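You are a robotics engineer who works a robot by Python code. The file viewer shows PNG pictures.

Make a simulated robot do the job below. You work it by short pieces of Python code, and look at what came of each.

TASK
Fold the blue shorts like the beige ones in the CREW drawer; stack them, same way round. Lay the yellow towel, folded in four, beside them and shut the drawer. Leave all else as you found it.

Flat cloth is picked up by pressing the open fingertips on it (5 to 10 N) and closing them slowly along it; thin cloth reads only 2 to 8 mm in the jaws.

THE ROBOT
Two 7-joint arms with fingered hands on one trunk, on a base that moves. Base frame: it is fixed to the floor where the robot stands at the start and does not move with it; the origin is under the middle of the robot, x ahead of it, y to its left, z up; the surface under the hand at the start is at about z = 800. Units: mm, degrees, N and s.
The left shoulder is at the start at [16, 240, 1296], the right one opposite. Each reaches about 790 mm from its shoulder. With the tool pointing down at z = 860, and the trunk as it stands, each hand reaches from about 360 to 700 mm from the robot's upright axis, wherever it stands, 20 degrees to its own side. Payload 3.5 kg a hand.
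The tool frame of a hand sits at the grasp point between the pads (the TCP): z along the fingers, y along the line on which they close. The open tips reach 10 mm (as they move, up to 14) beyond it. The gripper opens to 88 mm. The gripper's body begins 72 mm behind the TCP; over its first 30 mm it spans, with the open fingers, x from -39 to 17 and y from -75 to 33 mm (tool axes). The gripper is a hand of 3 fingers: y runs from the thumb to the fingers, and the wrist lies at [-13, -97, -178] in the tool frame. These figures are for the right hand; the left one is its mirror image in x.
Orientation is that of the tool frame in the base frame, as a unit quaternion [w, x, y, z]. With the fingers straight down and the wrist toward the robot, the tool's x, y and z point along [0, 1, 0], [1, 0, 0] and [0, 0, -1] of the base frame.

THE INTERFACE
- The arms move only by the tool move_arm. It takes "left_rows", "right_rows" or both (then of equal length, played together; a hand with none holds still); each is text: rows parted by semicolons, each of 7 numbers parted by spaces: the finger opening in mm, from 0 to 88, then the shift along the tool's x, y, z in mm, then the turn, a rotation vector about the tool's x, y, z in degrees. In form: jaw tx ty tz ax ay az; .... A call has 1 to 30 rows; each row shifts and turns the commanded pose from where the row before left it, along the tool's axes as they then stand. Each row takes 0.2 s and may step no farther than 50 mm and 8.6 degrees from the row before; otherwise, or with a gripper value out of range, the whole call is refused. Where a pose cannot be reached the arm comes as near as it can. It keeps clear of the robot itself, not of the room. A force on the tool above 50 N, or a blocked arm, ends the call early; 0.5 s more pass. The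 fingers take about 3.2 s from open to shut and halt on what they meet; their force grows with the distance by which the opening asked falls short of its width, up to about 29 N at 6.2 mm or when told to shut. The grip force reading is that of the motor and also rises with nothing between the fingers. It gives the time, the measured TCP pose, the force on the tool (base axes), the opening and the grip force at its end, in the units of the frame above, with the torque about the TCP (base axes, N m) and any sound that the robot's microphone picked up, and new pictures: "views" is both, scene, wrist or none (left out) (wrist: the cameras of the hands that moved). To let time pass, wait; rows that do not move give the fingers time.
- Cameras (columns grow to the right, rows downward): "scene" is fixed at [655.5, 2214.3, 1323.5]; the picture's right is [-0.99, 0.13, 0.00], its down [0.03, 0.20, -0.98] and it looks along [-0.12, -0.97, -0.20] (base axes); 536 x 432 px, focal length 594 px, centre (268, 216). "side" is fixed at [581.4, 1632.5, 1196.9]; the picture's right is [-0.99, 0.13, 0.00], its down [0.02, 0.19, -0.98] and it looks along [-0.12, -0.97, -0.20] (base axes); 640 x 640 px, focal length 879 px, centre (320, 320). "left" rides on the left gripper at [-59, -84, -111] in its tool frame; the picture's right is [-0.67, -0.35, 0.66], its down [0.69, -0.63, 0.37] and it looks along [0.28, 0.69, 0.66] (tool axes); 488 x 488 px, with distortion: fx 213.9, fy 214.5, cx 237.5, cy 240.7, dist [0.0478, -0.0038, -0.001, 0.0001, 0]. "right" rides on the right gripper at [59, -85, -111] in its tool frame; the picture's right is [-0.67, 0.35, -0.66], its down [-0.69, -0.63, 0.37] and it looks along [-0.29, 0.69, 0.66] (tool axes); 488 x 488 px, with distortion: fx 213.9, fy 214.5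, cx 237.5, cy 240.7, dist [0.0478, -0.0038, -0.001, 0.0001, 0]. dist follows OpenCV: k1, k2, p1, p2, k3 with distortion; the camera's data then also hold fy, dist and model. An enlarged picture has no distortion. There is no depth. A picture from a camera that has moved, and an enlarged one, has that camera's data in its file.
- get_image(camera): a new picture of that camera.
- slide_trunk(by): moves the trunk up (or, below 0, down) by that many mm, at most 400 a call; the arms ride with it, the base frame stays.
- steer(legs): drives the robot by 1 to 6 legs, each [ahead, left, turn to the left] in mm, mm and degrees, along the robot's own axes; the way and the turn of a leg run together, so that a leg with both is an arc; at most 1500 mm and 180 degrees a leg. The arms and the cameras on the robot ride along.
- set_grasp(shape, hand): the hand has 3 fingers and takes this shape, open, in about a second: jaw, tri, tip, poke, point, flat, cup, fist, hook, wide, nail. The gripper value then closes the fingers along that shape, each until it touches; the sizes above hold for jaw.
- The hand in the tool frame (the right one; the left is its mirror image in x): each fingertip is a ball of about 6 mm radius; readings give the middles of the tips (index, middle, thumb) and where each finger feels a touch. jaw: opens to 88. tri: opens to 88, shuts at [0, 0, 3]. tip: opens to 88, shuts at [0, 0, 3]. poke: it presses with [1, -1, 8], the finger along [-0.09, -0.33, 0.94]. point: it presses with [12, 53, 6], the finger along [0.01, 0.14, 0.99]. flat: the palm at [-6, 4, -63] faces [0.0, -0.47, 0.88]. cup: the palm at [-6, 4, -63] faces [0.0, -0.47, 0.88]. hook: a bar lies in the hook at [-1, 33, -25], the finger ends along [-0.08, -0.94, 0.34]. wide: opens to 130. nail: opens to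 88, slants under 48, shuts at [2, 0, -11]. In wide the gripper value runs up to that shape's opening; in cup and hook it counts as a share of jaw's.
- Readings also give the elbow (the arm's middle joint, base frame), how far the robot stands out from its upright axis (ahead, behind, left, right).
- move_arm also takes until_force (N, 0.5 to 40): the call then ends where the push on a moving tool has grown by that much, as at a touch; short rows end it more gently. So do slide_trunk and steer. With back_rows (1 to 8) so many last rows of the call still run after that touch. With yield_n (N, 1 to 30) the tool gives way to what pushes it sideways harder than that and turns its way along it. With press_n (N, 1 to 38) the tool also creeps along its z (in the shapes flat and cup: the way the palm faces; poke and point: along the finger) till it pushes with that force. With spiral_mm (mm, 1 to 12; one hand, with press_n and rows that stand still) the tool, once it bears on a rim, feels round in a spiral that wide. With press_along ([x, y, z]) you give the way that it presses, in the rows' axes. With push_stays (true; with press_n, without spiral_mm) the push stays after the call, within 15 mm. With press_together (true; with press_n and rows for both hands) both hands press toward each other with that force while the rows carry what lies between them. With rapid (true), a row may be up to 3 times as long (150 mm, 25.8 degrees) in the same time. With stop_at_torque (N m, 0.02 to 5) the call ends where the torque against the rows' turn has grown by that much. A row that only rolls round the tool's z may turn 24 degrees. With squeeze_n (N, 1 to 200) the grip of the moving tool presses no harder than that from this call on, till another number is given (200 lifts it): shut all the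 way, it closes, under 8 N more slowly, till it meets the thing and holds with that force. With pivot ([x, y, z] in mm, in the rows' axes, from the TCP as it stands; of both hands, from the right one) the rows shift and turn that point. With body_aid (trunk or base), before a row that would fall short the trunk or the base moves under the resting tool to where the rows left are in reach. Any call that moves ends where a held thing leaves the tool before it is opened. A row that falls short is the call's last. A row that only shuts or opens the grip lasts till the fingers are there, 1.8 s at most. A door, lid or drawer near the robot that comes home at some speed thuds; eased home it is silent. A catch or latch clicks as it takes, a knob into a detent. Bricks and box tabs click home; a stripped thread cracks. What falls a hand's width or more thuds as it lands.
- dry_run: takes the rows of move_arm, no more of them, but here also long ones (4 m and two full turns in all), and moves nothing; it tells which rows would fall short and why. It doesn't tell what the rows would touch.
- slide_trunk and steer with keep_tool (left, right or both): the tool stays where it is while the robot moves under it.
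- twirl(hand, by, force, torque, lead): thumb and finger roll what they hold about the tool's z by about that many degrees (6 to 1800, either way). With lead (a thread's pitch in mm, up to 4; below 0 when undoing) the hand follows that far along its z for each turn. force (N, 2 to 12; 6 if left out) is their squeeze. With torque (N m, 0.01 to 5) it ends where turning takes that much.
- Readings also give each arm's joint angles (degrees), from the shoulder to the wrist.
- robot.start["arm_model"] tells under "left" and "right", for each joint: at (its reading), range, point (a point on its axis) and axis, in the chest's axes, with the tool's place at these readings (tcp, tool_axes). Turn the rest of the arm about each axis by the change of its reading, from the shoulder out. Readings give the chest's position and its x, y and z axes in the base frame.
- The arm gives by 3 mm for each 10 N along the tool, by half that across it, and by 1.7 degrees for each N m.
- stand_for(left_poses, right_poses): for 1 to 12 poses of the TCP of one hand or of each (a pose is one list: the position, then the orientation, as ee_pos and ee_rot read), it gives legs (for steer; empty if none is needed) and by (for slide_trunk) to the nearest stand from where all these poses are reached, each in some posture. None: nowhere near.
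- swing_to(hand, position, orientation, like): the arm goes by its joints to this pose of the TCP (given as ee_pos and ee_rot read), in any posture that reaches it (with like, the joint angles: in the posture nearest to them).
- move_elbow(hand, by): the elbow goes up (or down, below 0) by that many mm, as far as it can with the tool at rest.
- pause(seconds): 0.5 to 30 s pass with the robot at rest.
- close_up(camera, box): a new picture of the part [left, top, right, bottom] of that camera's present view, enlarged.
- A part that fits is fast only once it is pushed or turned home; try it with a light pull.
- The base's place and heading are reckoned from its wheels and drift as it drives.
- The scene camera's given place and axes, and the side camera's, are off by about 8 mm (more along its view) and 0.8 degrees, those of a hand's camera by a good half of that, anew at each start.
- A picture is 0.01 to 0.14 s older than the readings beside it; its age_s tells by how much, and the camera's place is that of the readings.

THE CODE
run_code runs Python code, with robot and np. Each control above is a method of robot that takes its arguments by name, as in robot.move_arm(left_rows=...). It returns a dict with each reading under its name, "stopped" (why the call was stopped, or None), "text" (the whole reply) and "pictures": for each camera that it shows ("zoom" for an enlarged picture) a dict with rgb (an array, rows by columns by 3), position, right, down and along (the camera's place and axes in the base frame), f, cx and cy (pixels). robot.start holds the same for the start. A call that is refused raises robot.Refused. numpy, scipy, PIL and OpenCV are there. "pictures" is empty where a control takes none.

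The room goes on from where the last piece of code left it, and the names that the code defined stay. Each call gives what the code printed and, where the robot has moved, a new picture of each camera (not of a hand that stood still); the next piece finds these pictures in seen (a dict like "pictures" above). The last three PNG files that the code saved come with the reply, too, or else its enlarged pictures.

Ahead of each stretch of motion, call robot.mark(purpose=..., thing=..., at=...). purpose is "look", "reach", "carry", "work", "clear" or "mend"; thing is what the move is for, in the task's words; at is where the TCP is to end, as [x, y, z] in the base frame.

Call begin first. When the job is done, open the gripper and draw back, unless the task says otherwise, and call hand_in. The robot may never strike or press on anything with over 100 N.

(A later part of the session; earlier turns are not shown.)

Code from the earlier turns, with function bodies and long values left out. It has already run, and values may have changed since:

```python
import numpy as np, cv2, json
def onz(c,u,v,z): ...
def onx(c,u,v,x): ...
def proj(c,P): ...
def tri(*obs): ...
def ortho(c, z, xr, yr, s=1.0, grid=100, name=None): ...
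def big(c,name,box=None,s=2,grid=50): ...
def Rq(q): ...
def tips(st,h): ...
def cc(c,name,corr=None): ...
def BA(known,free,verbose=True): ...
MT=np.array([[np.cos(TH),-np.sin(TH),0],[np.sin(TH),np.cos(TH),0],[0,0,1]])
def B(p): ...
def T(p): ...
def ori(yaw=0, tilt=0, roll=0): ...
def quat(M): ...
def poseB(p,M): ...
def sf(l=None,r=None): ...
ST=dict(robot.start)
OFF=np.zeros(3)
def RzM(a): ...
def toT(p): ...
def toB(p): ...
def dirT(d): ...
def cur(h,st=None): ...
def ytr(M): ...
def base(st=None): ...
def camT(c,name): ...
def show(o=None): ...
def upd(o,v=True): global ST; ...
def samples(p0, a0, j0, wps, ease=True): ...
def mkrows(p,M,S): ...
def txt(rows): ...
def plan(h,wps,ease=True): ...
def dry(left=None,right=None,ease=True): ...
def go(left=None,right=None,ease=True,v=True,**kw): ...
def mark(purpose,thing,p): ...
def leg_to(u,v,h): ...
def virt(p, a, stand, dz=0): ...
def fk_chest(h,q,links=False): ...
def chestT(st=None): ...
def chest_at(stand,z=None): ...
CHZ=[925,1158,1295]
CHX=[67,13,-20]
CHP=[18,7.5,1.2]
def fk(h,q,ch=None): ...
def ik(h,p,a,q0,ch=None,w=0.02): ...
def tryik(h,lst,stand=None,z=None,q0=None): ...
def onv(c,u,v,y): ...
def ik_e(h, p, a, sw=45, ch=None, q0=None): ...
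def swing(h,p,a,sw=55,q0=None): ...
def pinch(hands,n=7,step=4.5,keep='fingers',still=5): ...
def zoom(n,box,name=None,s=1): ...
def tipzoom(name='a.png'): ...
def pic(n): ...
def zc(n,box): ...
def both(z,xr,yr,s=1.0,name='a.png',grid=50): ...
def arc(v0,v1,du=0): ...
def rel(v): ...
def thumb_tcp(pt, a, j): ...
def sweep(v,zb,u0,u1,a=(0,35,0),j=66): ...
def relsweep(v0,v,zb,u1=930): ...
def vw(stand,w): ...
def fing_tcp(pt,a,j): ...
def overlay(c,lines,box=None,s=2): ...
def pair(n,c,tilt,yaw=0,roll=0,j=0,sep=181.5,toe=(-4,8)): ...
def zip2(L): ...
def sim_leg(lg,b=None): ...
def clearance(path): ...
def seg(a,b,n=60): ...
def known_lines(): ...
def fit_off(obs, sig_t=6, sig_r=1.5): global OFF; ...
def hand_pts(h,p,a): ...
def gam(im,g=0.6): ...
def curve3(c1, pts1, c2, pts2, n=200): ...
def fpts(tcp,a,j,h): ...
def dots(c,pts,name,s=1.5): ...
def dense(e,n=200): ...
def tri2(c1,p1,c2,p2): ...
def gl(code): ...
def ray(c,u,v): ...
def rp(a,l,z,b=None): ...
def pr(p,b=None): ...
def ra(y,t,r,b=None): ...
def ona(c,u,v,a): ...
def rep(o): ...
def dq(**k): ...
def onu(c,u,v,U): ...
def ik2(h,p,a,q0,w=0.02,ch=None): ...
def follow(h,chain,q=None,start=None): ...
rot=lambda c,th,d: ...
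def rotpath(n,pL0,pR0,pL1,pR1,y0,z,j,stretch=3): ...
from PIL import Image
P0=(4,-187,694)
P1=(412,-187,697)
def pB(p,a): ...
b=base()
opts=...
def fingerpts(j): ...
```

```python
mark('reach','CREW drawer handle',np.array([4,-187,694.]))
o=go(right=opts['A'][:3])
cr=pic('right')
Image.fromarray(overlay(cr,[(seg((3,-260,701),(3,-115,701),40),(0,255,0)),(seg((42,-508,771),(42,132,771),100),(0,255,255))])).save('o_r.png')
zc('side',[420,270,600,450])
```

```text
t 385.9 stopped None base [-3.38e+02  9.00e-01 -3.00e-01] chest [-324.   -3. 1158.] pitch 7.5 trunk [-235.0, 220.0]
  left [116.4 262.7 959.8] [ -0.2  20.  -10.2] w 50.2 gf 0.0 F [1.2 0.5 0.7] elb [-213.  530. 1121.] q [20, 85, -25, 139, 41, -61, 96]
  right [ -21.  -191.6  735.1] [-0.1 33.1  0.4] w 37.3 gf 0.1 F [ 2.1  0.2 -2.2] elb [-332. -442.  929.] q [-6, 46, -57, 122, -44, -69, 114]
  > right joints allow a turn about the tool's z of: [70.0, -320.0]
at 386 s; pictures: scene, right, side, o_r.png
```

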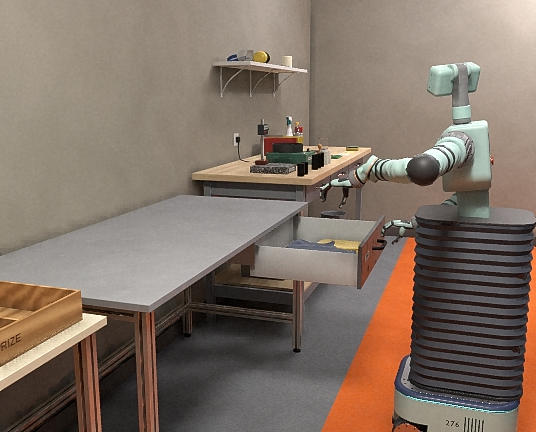

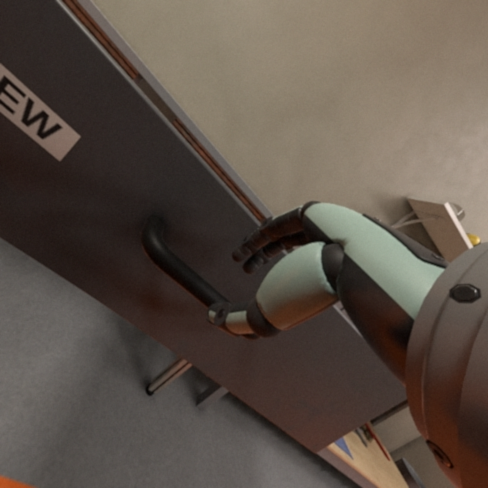

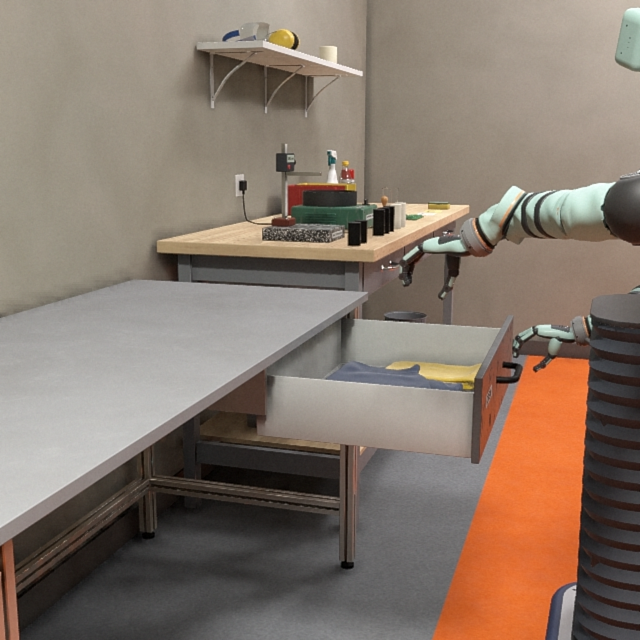

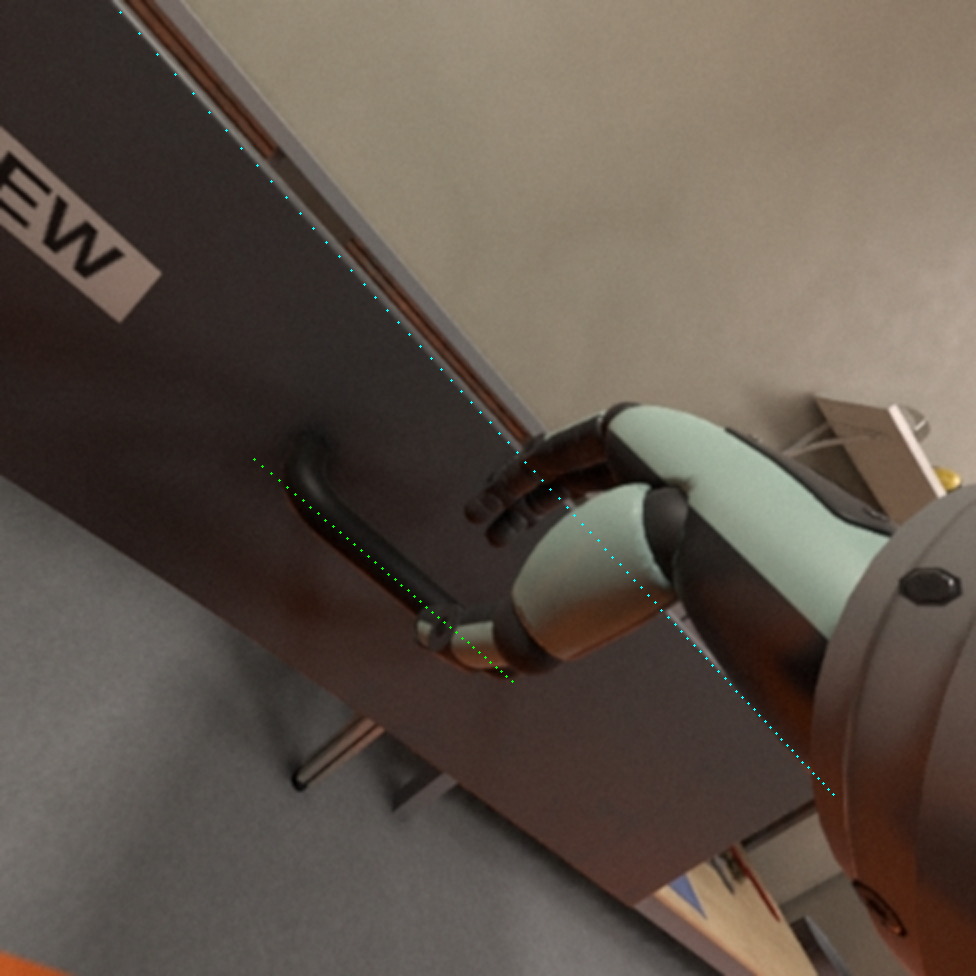

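```python
o=go(right=[(5,(4,-187,698),(0,35,0),34)],ease=None,until_force=10)
if not o['stopped']:
    o=go(right=[(2,None,None,0)],ease=None,squeeze_n=12)
print(o['text'][:700])
```

```text
t 388.2 stopped None base [-3.38e+02  9.00e-01 -3.00e-01] chest [-324.   -3. 1158.] pitch 7.5 trunk [-235.0, 220.0]
  left [116.4 262.7 959.9] [ -0.2  20.  -10.2] w 50.2 gf 0.1 F [ 0.8 -0.4  0.8] elb [-214.  530. 1121.] q [20, 85, -25, 139, 41, -61, 96]
  right [   3.2 -187.5  697.6] [ 0.4 35.1 -0.4] w 34.0 gf 0.1 F [-1.9  0.2  1.2] elb [-313. -423.  912.] q [-2, 41, -58, 110, -50, -67, 120]
  > right joints allow a turn about the tool's z of: [80.0, -360.0]
t 391.2 stopped None base [-3.38e+02  9.00e-01 -3.00e-01] chest [-323.   -3. 1158.] pitch 7.5 trunk [-235.0, 220.0]
  left [116.7 262.6 959.8] [ -0.2  20.  -10.2] w 50.2 gf 0.1 F [ 0.8 -0.5  0.7] elb [-214.  530. 1122.] q [20, 85, -25, 139, 41, -61, 96]
  right [   3.9 -187.9  696.4] [ 0.3 34.8 -0.3] w 2.3 gf 12.6 F [-2.7  0.6 -2.7] elb [-313. -423.  912.] q [-2, 41, -58, 110, -50, -67, 120]
  > left_mean force: [0.56, -0.72, 0.76]
  > right_mean force: [-1.54, 0.46, 0.64]
  > right_touch: [[5.4, 4.5, -5.7], [-9.9, 2.7, -3.9], [-0.6, -7.7, -7.8]]
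  > right joints allow a turn about the tool's z of: [80.0, -360.0]
t: 391.2
left_ee_pos: [212.9, 191.8, 959.8]
left_ee_rot: [0.193, 0.841, 0.504, 0.017]
left_contact_force: [0.5, -0.8, 0.7]
left_mean force: [0.56, -0.72, 0.76]
left_wrist_torque: [0.33, 0.12, 0.0]
left_gripper_width: 50.2
left_grip_force: 0.1
left_shape: jaw
left_fingertips: [[-5.0, 31.0, 3.6], [9.0, 30.7, 3.0], [0.0, -31.2, 3.5]]
left_joint angles: [19.6, 84.7, -24.7, 138.9, 40.7, -60.7, 96.2]
left_elbow: [34.0, 577.0, 1122.0]
right_ee_pos: [-86.8, -162.9, 696.4]
right_ee_rot: [0.255, 0.809, 0.506, 0.157]
right_contact_force: [-2.2, 1.7, -2.7]
right_mean force: [-1.54, 0.46, 0.64]
right_wrist_torque: [-0.02, -0.08, -0.07]
right_gripper_width: 2.3
right_grip_force: 12.6
right_shape: jaw
righ
at 391 s; pictures: scene, right, side
```

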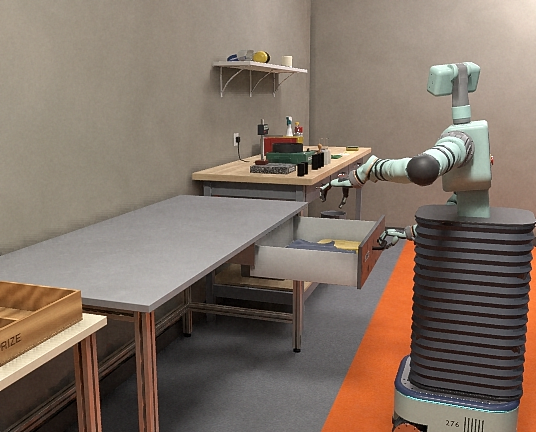

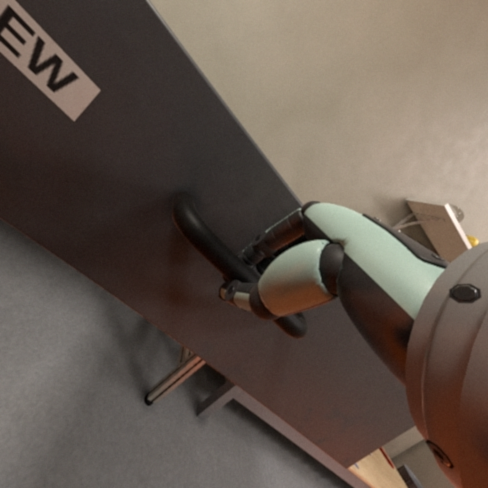

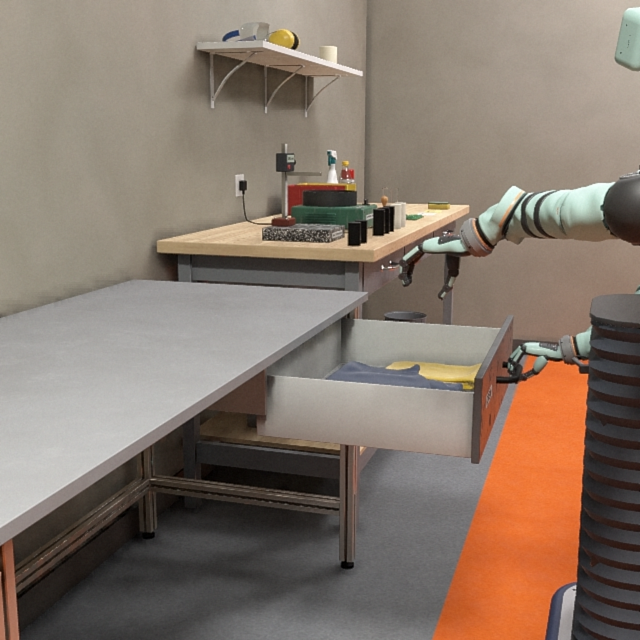

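```python
mark('work','CREW drawer',np.array([402,-184,697.]))
o=robot.steer(legs=[[170,2,0]],until_force=25)
upd(o)
p,M=cur('right')
print(dq(right=[(10,p+[195,2,0],None,None),(5,p+[245,3,0],None,None)]))
```

```text
t 397.7 stopped None base [-162.9   -3.9   -0.5] chest [-153.   -3. 1158.] pitch 7.5 trunk [-235.0, 220.0]
  left [287.6 262.7 959.4] [ -0.2  20.  -10.2] w 50.2 gf 0.1 F [-1.3  0.1  0.5] elb [ -42.  530. 1121.] q [20, 85, -25, 139, 41, -61, 96]
  right [ 173.2 -186.4  696.8] [ 0.1 35.  -0.2] w 3.0 gf 11.9 F [-3.   5.1 -4.8] elb [-143. -422.  911.] q [-2, 41, -58, 110, -50, -67, 120]
  > right_touch: [[6.0, 6.6, -10.1], [-10.0, 1.8, -4.1], [0.2, -9.4, -8.2]]
OK
at 398 s; pictures: scene, right, left, side
```

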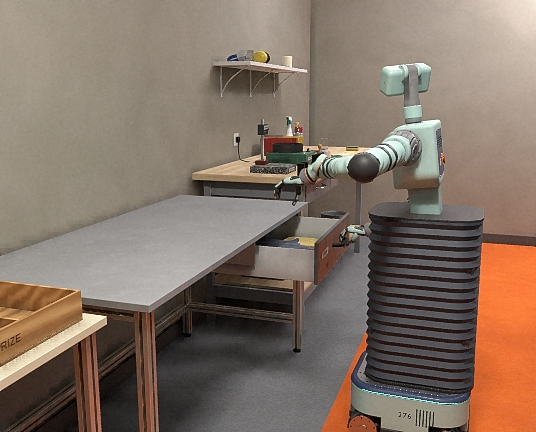

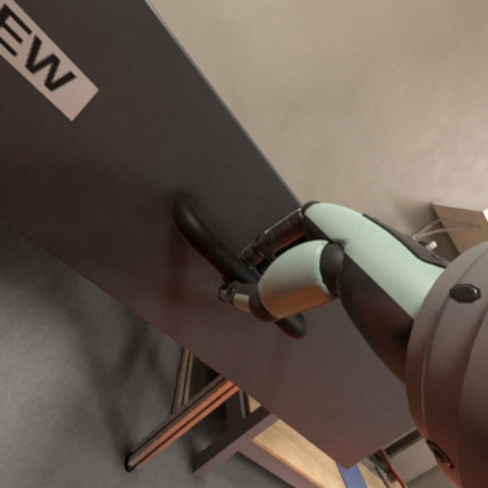

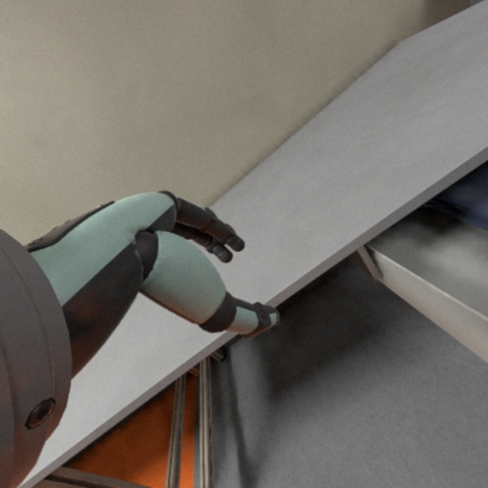

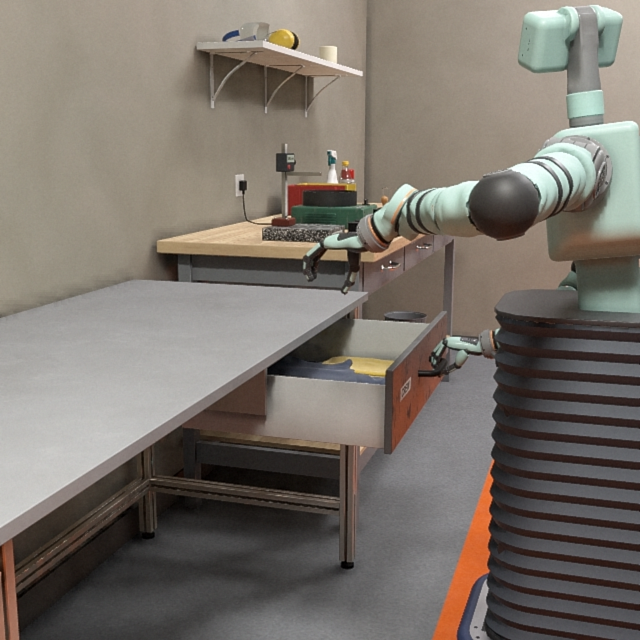

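```python
p,M=cur('right')
o=go(right=[(14,p+[195,3,0],None,None)],yield_n=8)
if not o['stopped']:
    p2,M=cur('right')
    o=go(right=[(13,p2+[52,0.7,0],None,None)],ease=None,until_force=12)
    print([l for l in o['text'].split('\n') if 'sound' in l.lower() or 'click' in l.lower() or 'thud' in l.lower()])
zc('side',[240,250,460,470])
```

```text
t 400.9 stopped None base [-162.9   -3.9   -0.5] chest [-152.   -2. 1158.] pitch 7.5 trunk [-235.0, 220.0]
  left [287.4 262.8 959.5] [ -0.2  20.  -10.2] w 50.2 gf 0.1 F [-1.1 -0.1  0.2] elb [ -44.  531. 1122.] q [20, 85, -25, 139, 41, -61, 96]
  right [ 368.1 -182.7  695.9] [ 0.2 35.  -0.3] w 2.6 gf 12.1 F [-2.9  0.8  0.8] elb [ -12. -373.  899.] q [22, 31, -50, 85, -37, -50, 110]
  > right_touch: [[4.3, 6.2, -9.7], [-10.1, 2.1, -5.2], [1.0, -9.2, -8.5]]
  > right joints allow a turn about the tool's z of: [80.0, -300.0]
t 404.0 stopped stopped in row 13 (right hand): the force on the tool changed by as much as was asked; the commanded pose now lies on the row's line, as far along as the tool got base [-162.9   -3.9   -0.5] chest [-153.   -3. 1158.] pitch 7.5 trunk [-235.0, 220.0]
  left [287.  262.7 959.8] [ -0.2  20.  -10.2] w 50.2 gf 0.0 F [-0.5  1.3 -0.4] elb [ -44.  531. 1122.] q [20, 85, -25, 139, 41, -61, 96]
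  right [ 407.2 -182.4  695.3] [ 0.2 35.1 -0.3] w 3.0 gf 12.6 F [-6.7  1.3  0.3] elb [  16. -356.  903.] q [28, 28, -49, 76, -38, -46, 110]
  > right_touch: [[4.2, 3.3, -11.6], -, [0.7, -9.5, -9.1]]
  > right joints allow a turn about the tool's z of: [90.0, -310.0]
  > heard: thud
  > stopped in row 13 (right hand): the force on the tool changed by as much as was asked; the commanded pose now lies on the row's line, as far along as the tool got
['heard: thud']
at 404 s; pictures: scene, right, side, 630_zoom.png
```

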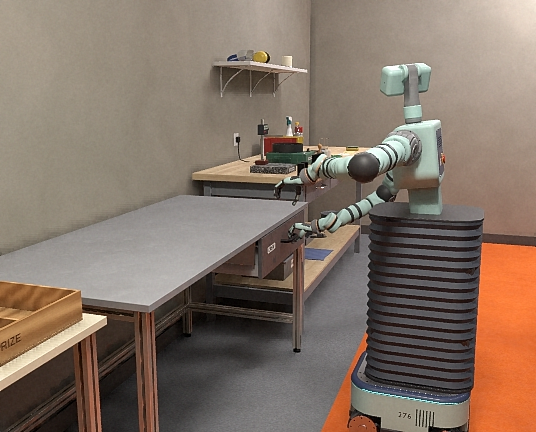

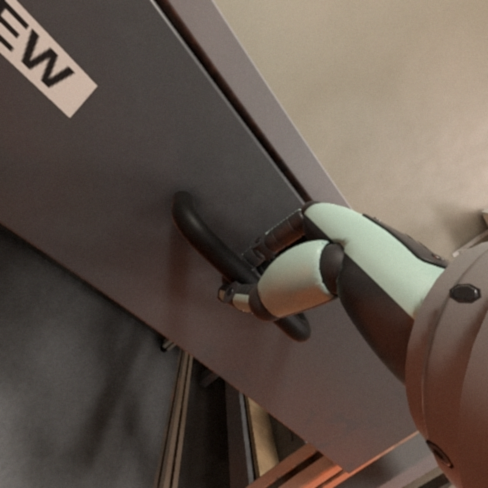

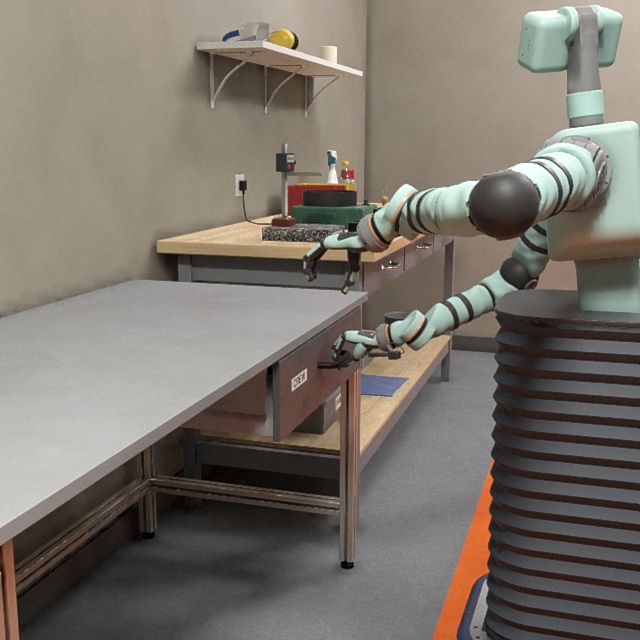

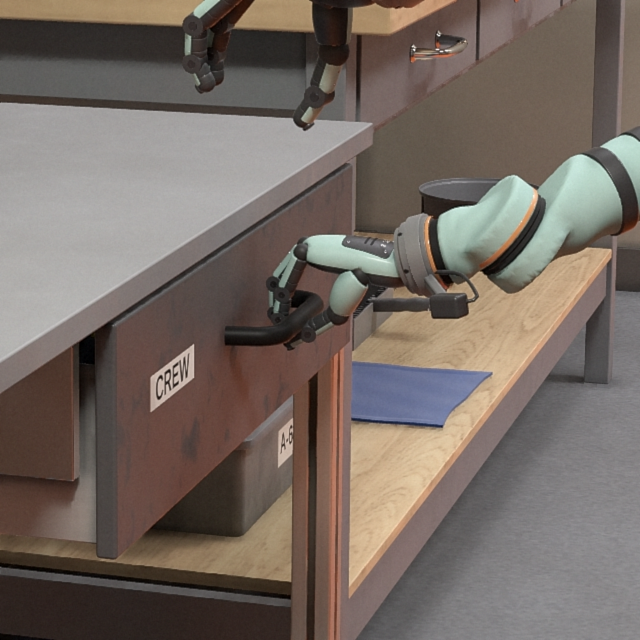

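```python
p,M=cur('right'); zt=M[:,2]
pend=np.array([250,-225,830.])
mark('clear','CREW drawer handle',pend)
w=[(4,p-zt*48,None,36),(4,p-zt*110+[-15,-12,0],(0,33,0),48),(4,pend,(0,28,0),60)]
print(dq(right=w))
o=go(right=[(1,p+[-1.5,0,0],None,36)],ease=None,v=False)
o=go(right=[(1,None,None,36)],ease=None) if ST['right_gripper_width']<30 else o
print(ST['right_gripper_width'])
if ST['right_gripper_width']>30:
    o=go(right=w)
print([l for l in o['text'].split('\n') if 'heard' in l.lower()])
cs=pic('side')
s0=robot.start['pictures']
print(s0.keys())
a=s0['side']['rgb'][150:600,100:520]; b_=cs['rgb'][150:600,100:520]
Image.fromarray(np.hstack([a,b_])).resize((1680,900),Image.LANCZOS).save('cmp.png')
```

```text
OK
t 405.4 stopped None base [-162.9   -3.9   -0.5] chest [-153.   -3. 1158.] pitch 7.5 trunk [-235.0, 220.0]
  left [286.7 262.7 959.8] [ -0.2  20.  -10.2] w 50.2 gf 0.1 F [-1.   1.5  0.1] elb [ -44.  531. 1122.] q [20, 85, -25, 139, 41, -61, 96]
  right [ 406.1 -182.4  697.6] [ 0.2 35.  -0.3] w 33.0 gf 0.0 F [-1.6  0.2 -1. ] elb [  15. -357.  903.] q [27, 29, -49, 77, -37, -46, 110]
  > left_mean force: [-0.29, 1.62, 0.03]
  > right_mean force: [-0.11, 0.43, -0.61]
  > right_touch: [-, [-9.5, 36.8, -2.7], -]
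  > right joints allow a turn about the tool's z of: [90.0, -310.0]
33.0
t 408.9 stopped None base [-162.9   -3.9   -0.5] chest [-153.   -3. 1158.] pitch 7.5 trunk [-235.0, 220.0]
  left [286.9 262.5 959.9] [ -0.2  20.  -10.2] w 50.2 gf 0.1 F [-1.4  1.5 -0.1] elb [ -42.  530. 1122.] q [20, 85, -25, 139, 41, -61, 96]
  right [ 250.3 -225.6  828.4] [ 0.3 28.3  0. ] w 60.4 gf 0.0 F [ 0.4 -0.4  0.9] elb [ -94. -468.  952.] q [6, 52, -39, 133, -4, -71, 92]
  > right joints allow a turn about the tool's z of: [80.0, -120.0]
[]
dict_keys(['scene', 'right', 'left', 'side'])
at 409 s; pictures: scene, right, side, cmp.png
```

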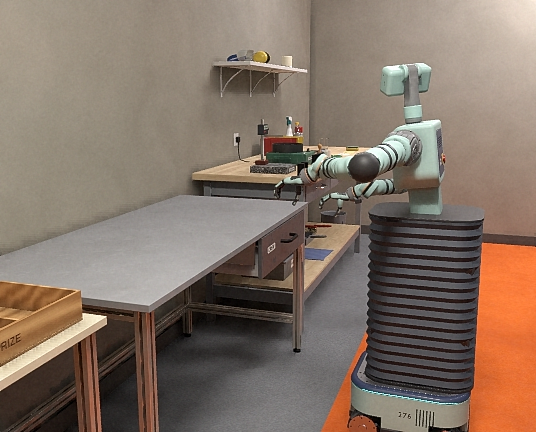

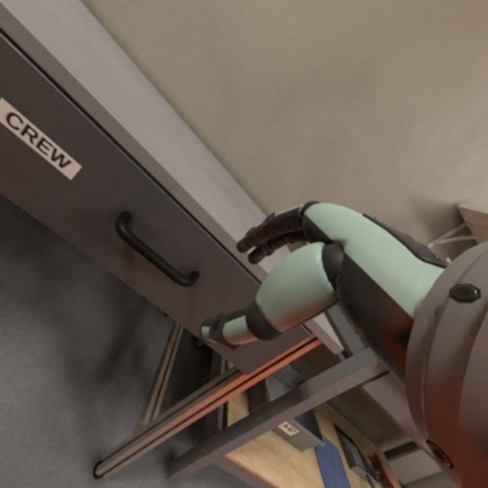

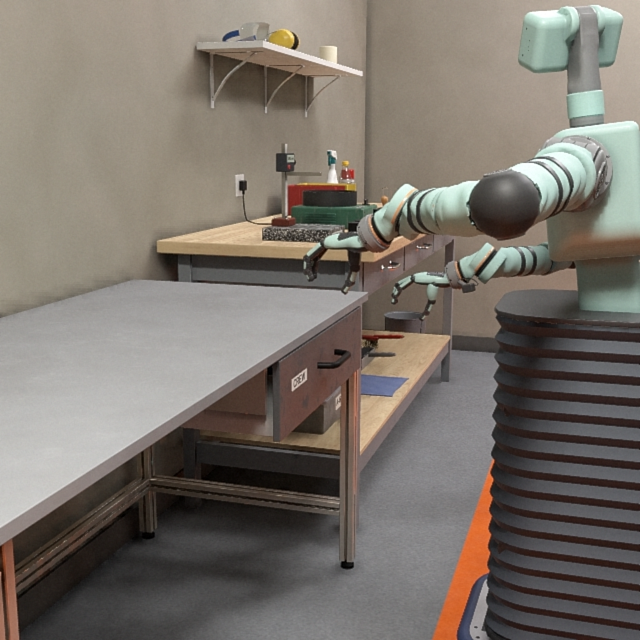

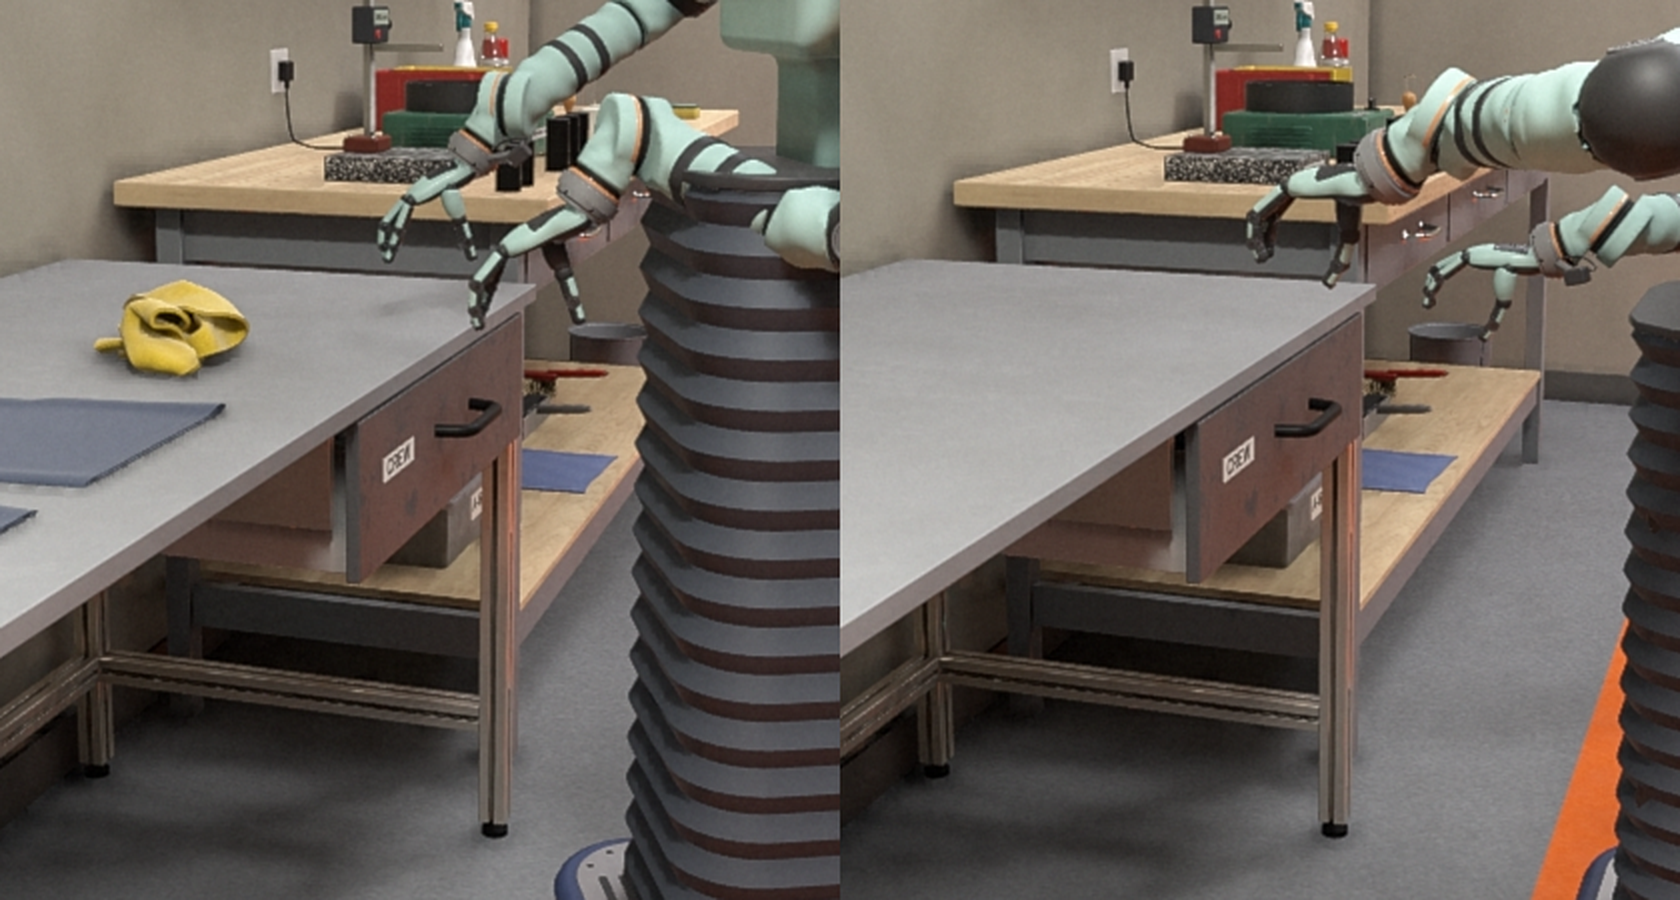

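```python
import cv2
g0=cv2.cvtColor(s0['side']['rgb'],cv2.COLOR_RGB2GRAY).astype(np.float32); g1=cv2.cvtColor(cs['rgb'],cv2.COLOR_RGB2GRAY).astype(np.float32)
for nm,(l,t,r_,b2) in {'label':(284,362,316,398),'handle':(312,343,356,375),'leg':(332,540,364,574)}.items():
    wm=np.eye(2,3,dtype=np.float32)
    cc_,wm=cv2.findTransformECC(g0[t:b2,l:r_].copy(),g1[t:b2,l:r_].copy(),wm,cv2.MOTION_TRANSLATION)
    print(nm,round(cc_,3),wm[:,2].round(2),'px (1 px is about 2.2 mm)')
c2=pic('scene')
Image.fromarray(np.hstack([s0['scene']['rgb'],c2['rgb']])).resize((1608,648),Image.LANCZOS).save('cmp2.png')
```

```text
label 0.998 [-0.   -0.04] px (1 px is about 2.2 mm)
handle 0.998 [-0.    0.01] px (1 px is about 2.2 mm)
leg 0.978 [0.04 0.04] px (1 px is about 2.2 mm)
at 409 s; pictures: cmp2.png
```

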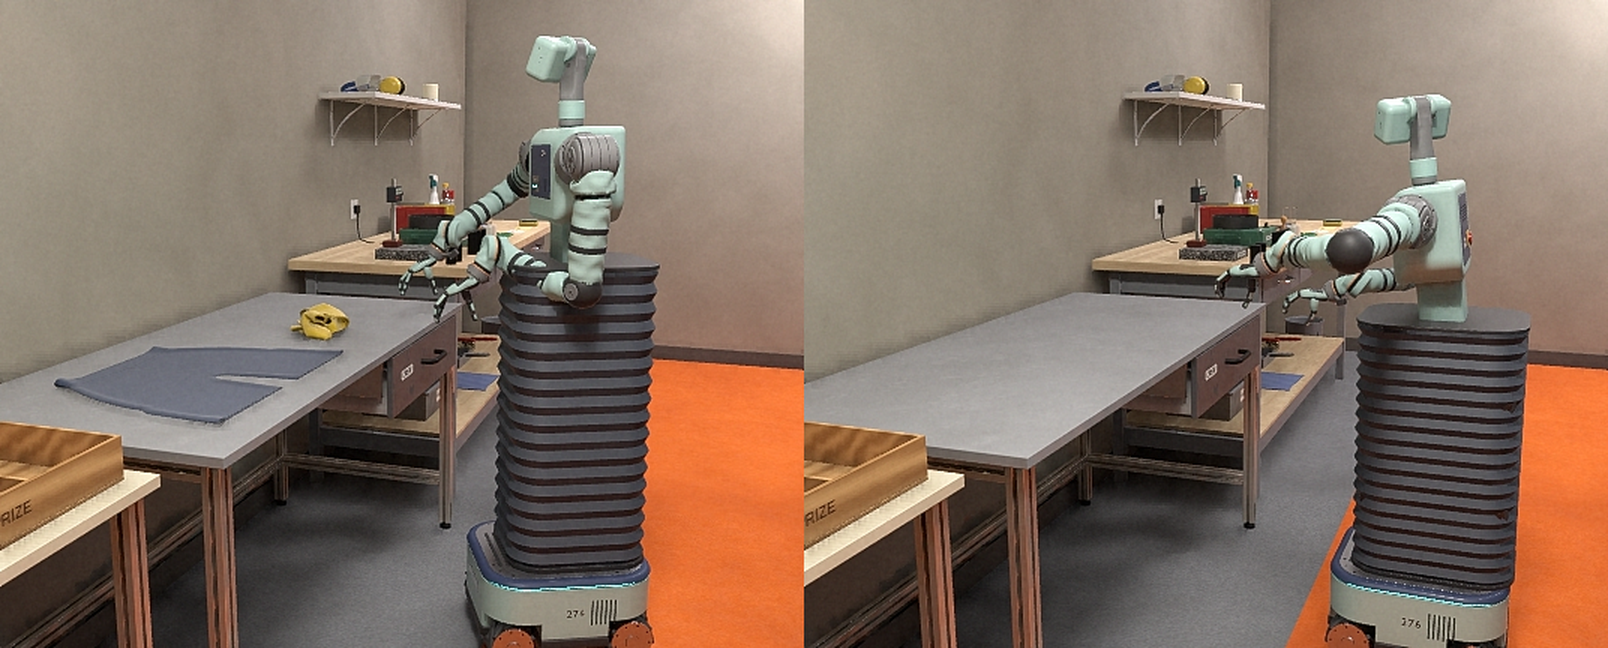

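Request:
hand_in()

```text
Handed in.
```

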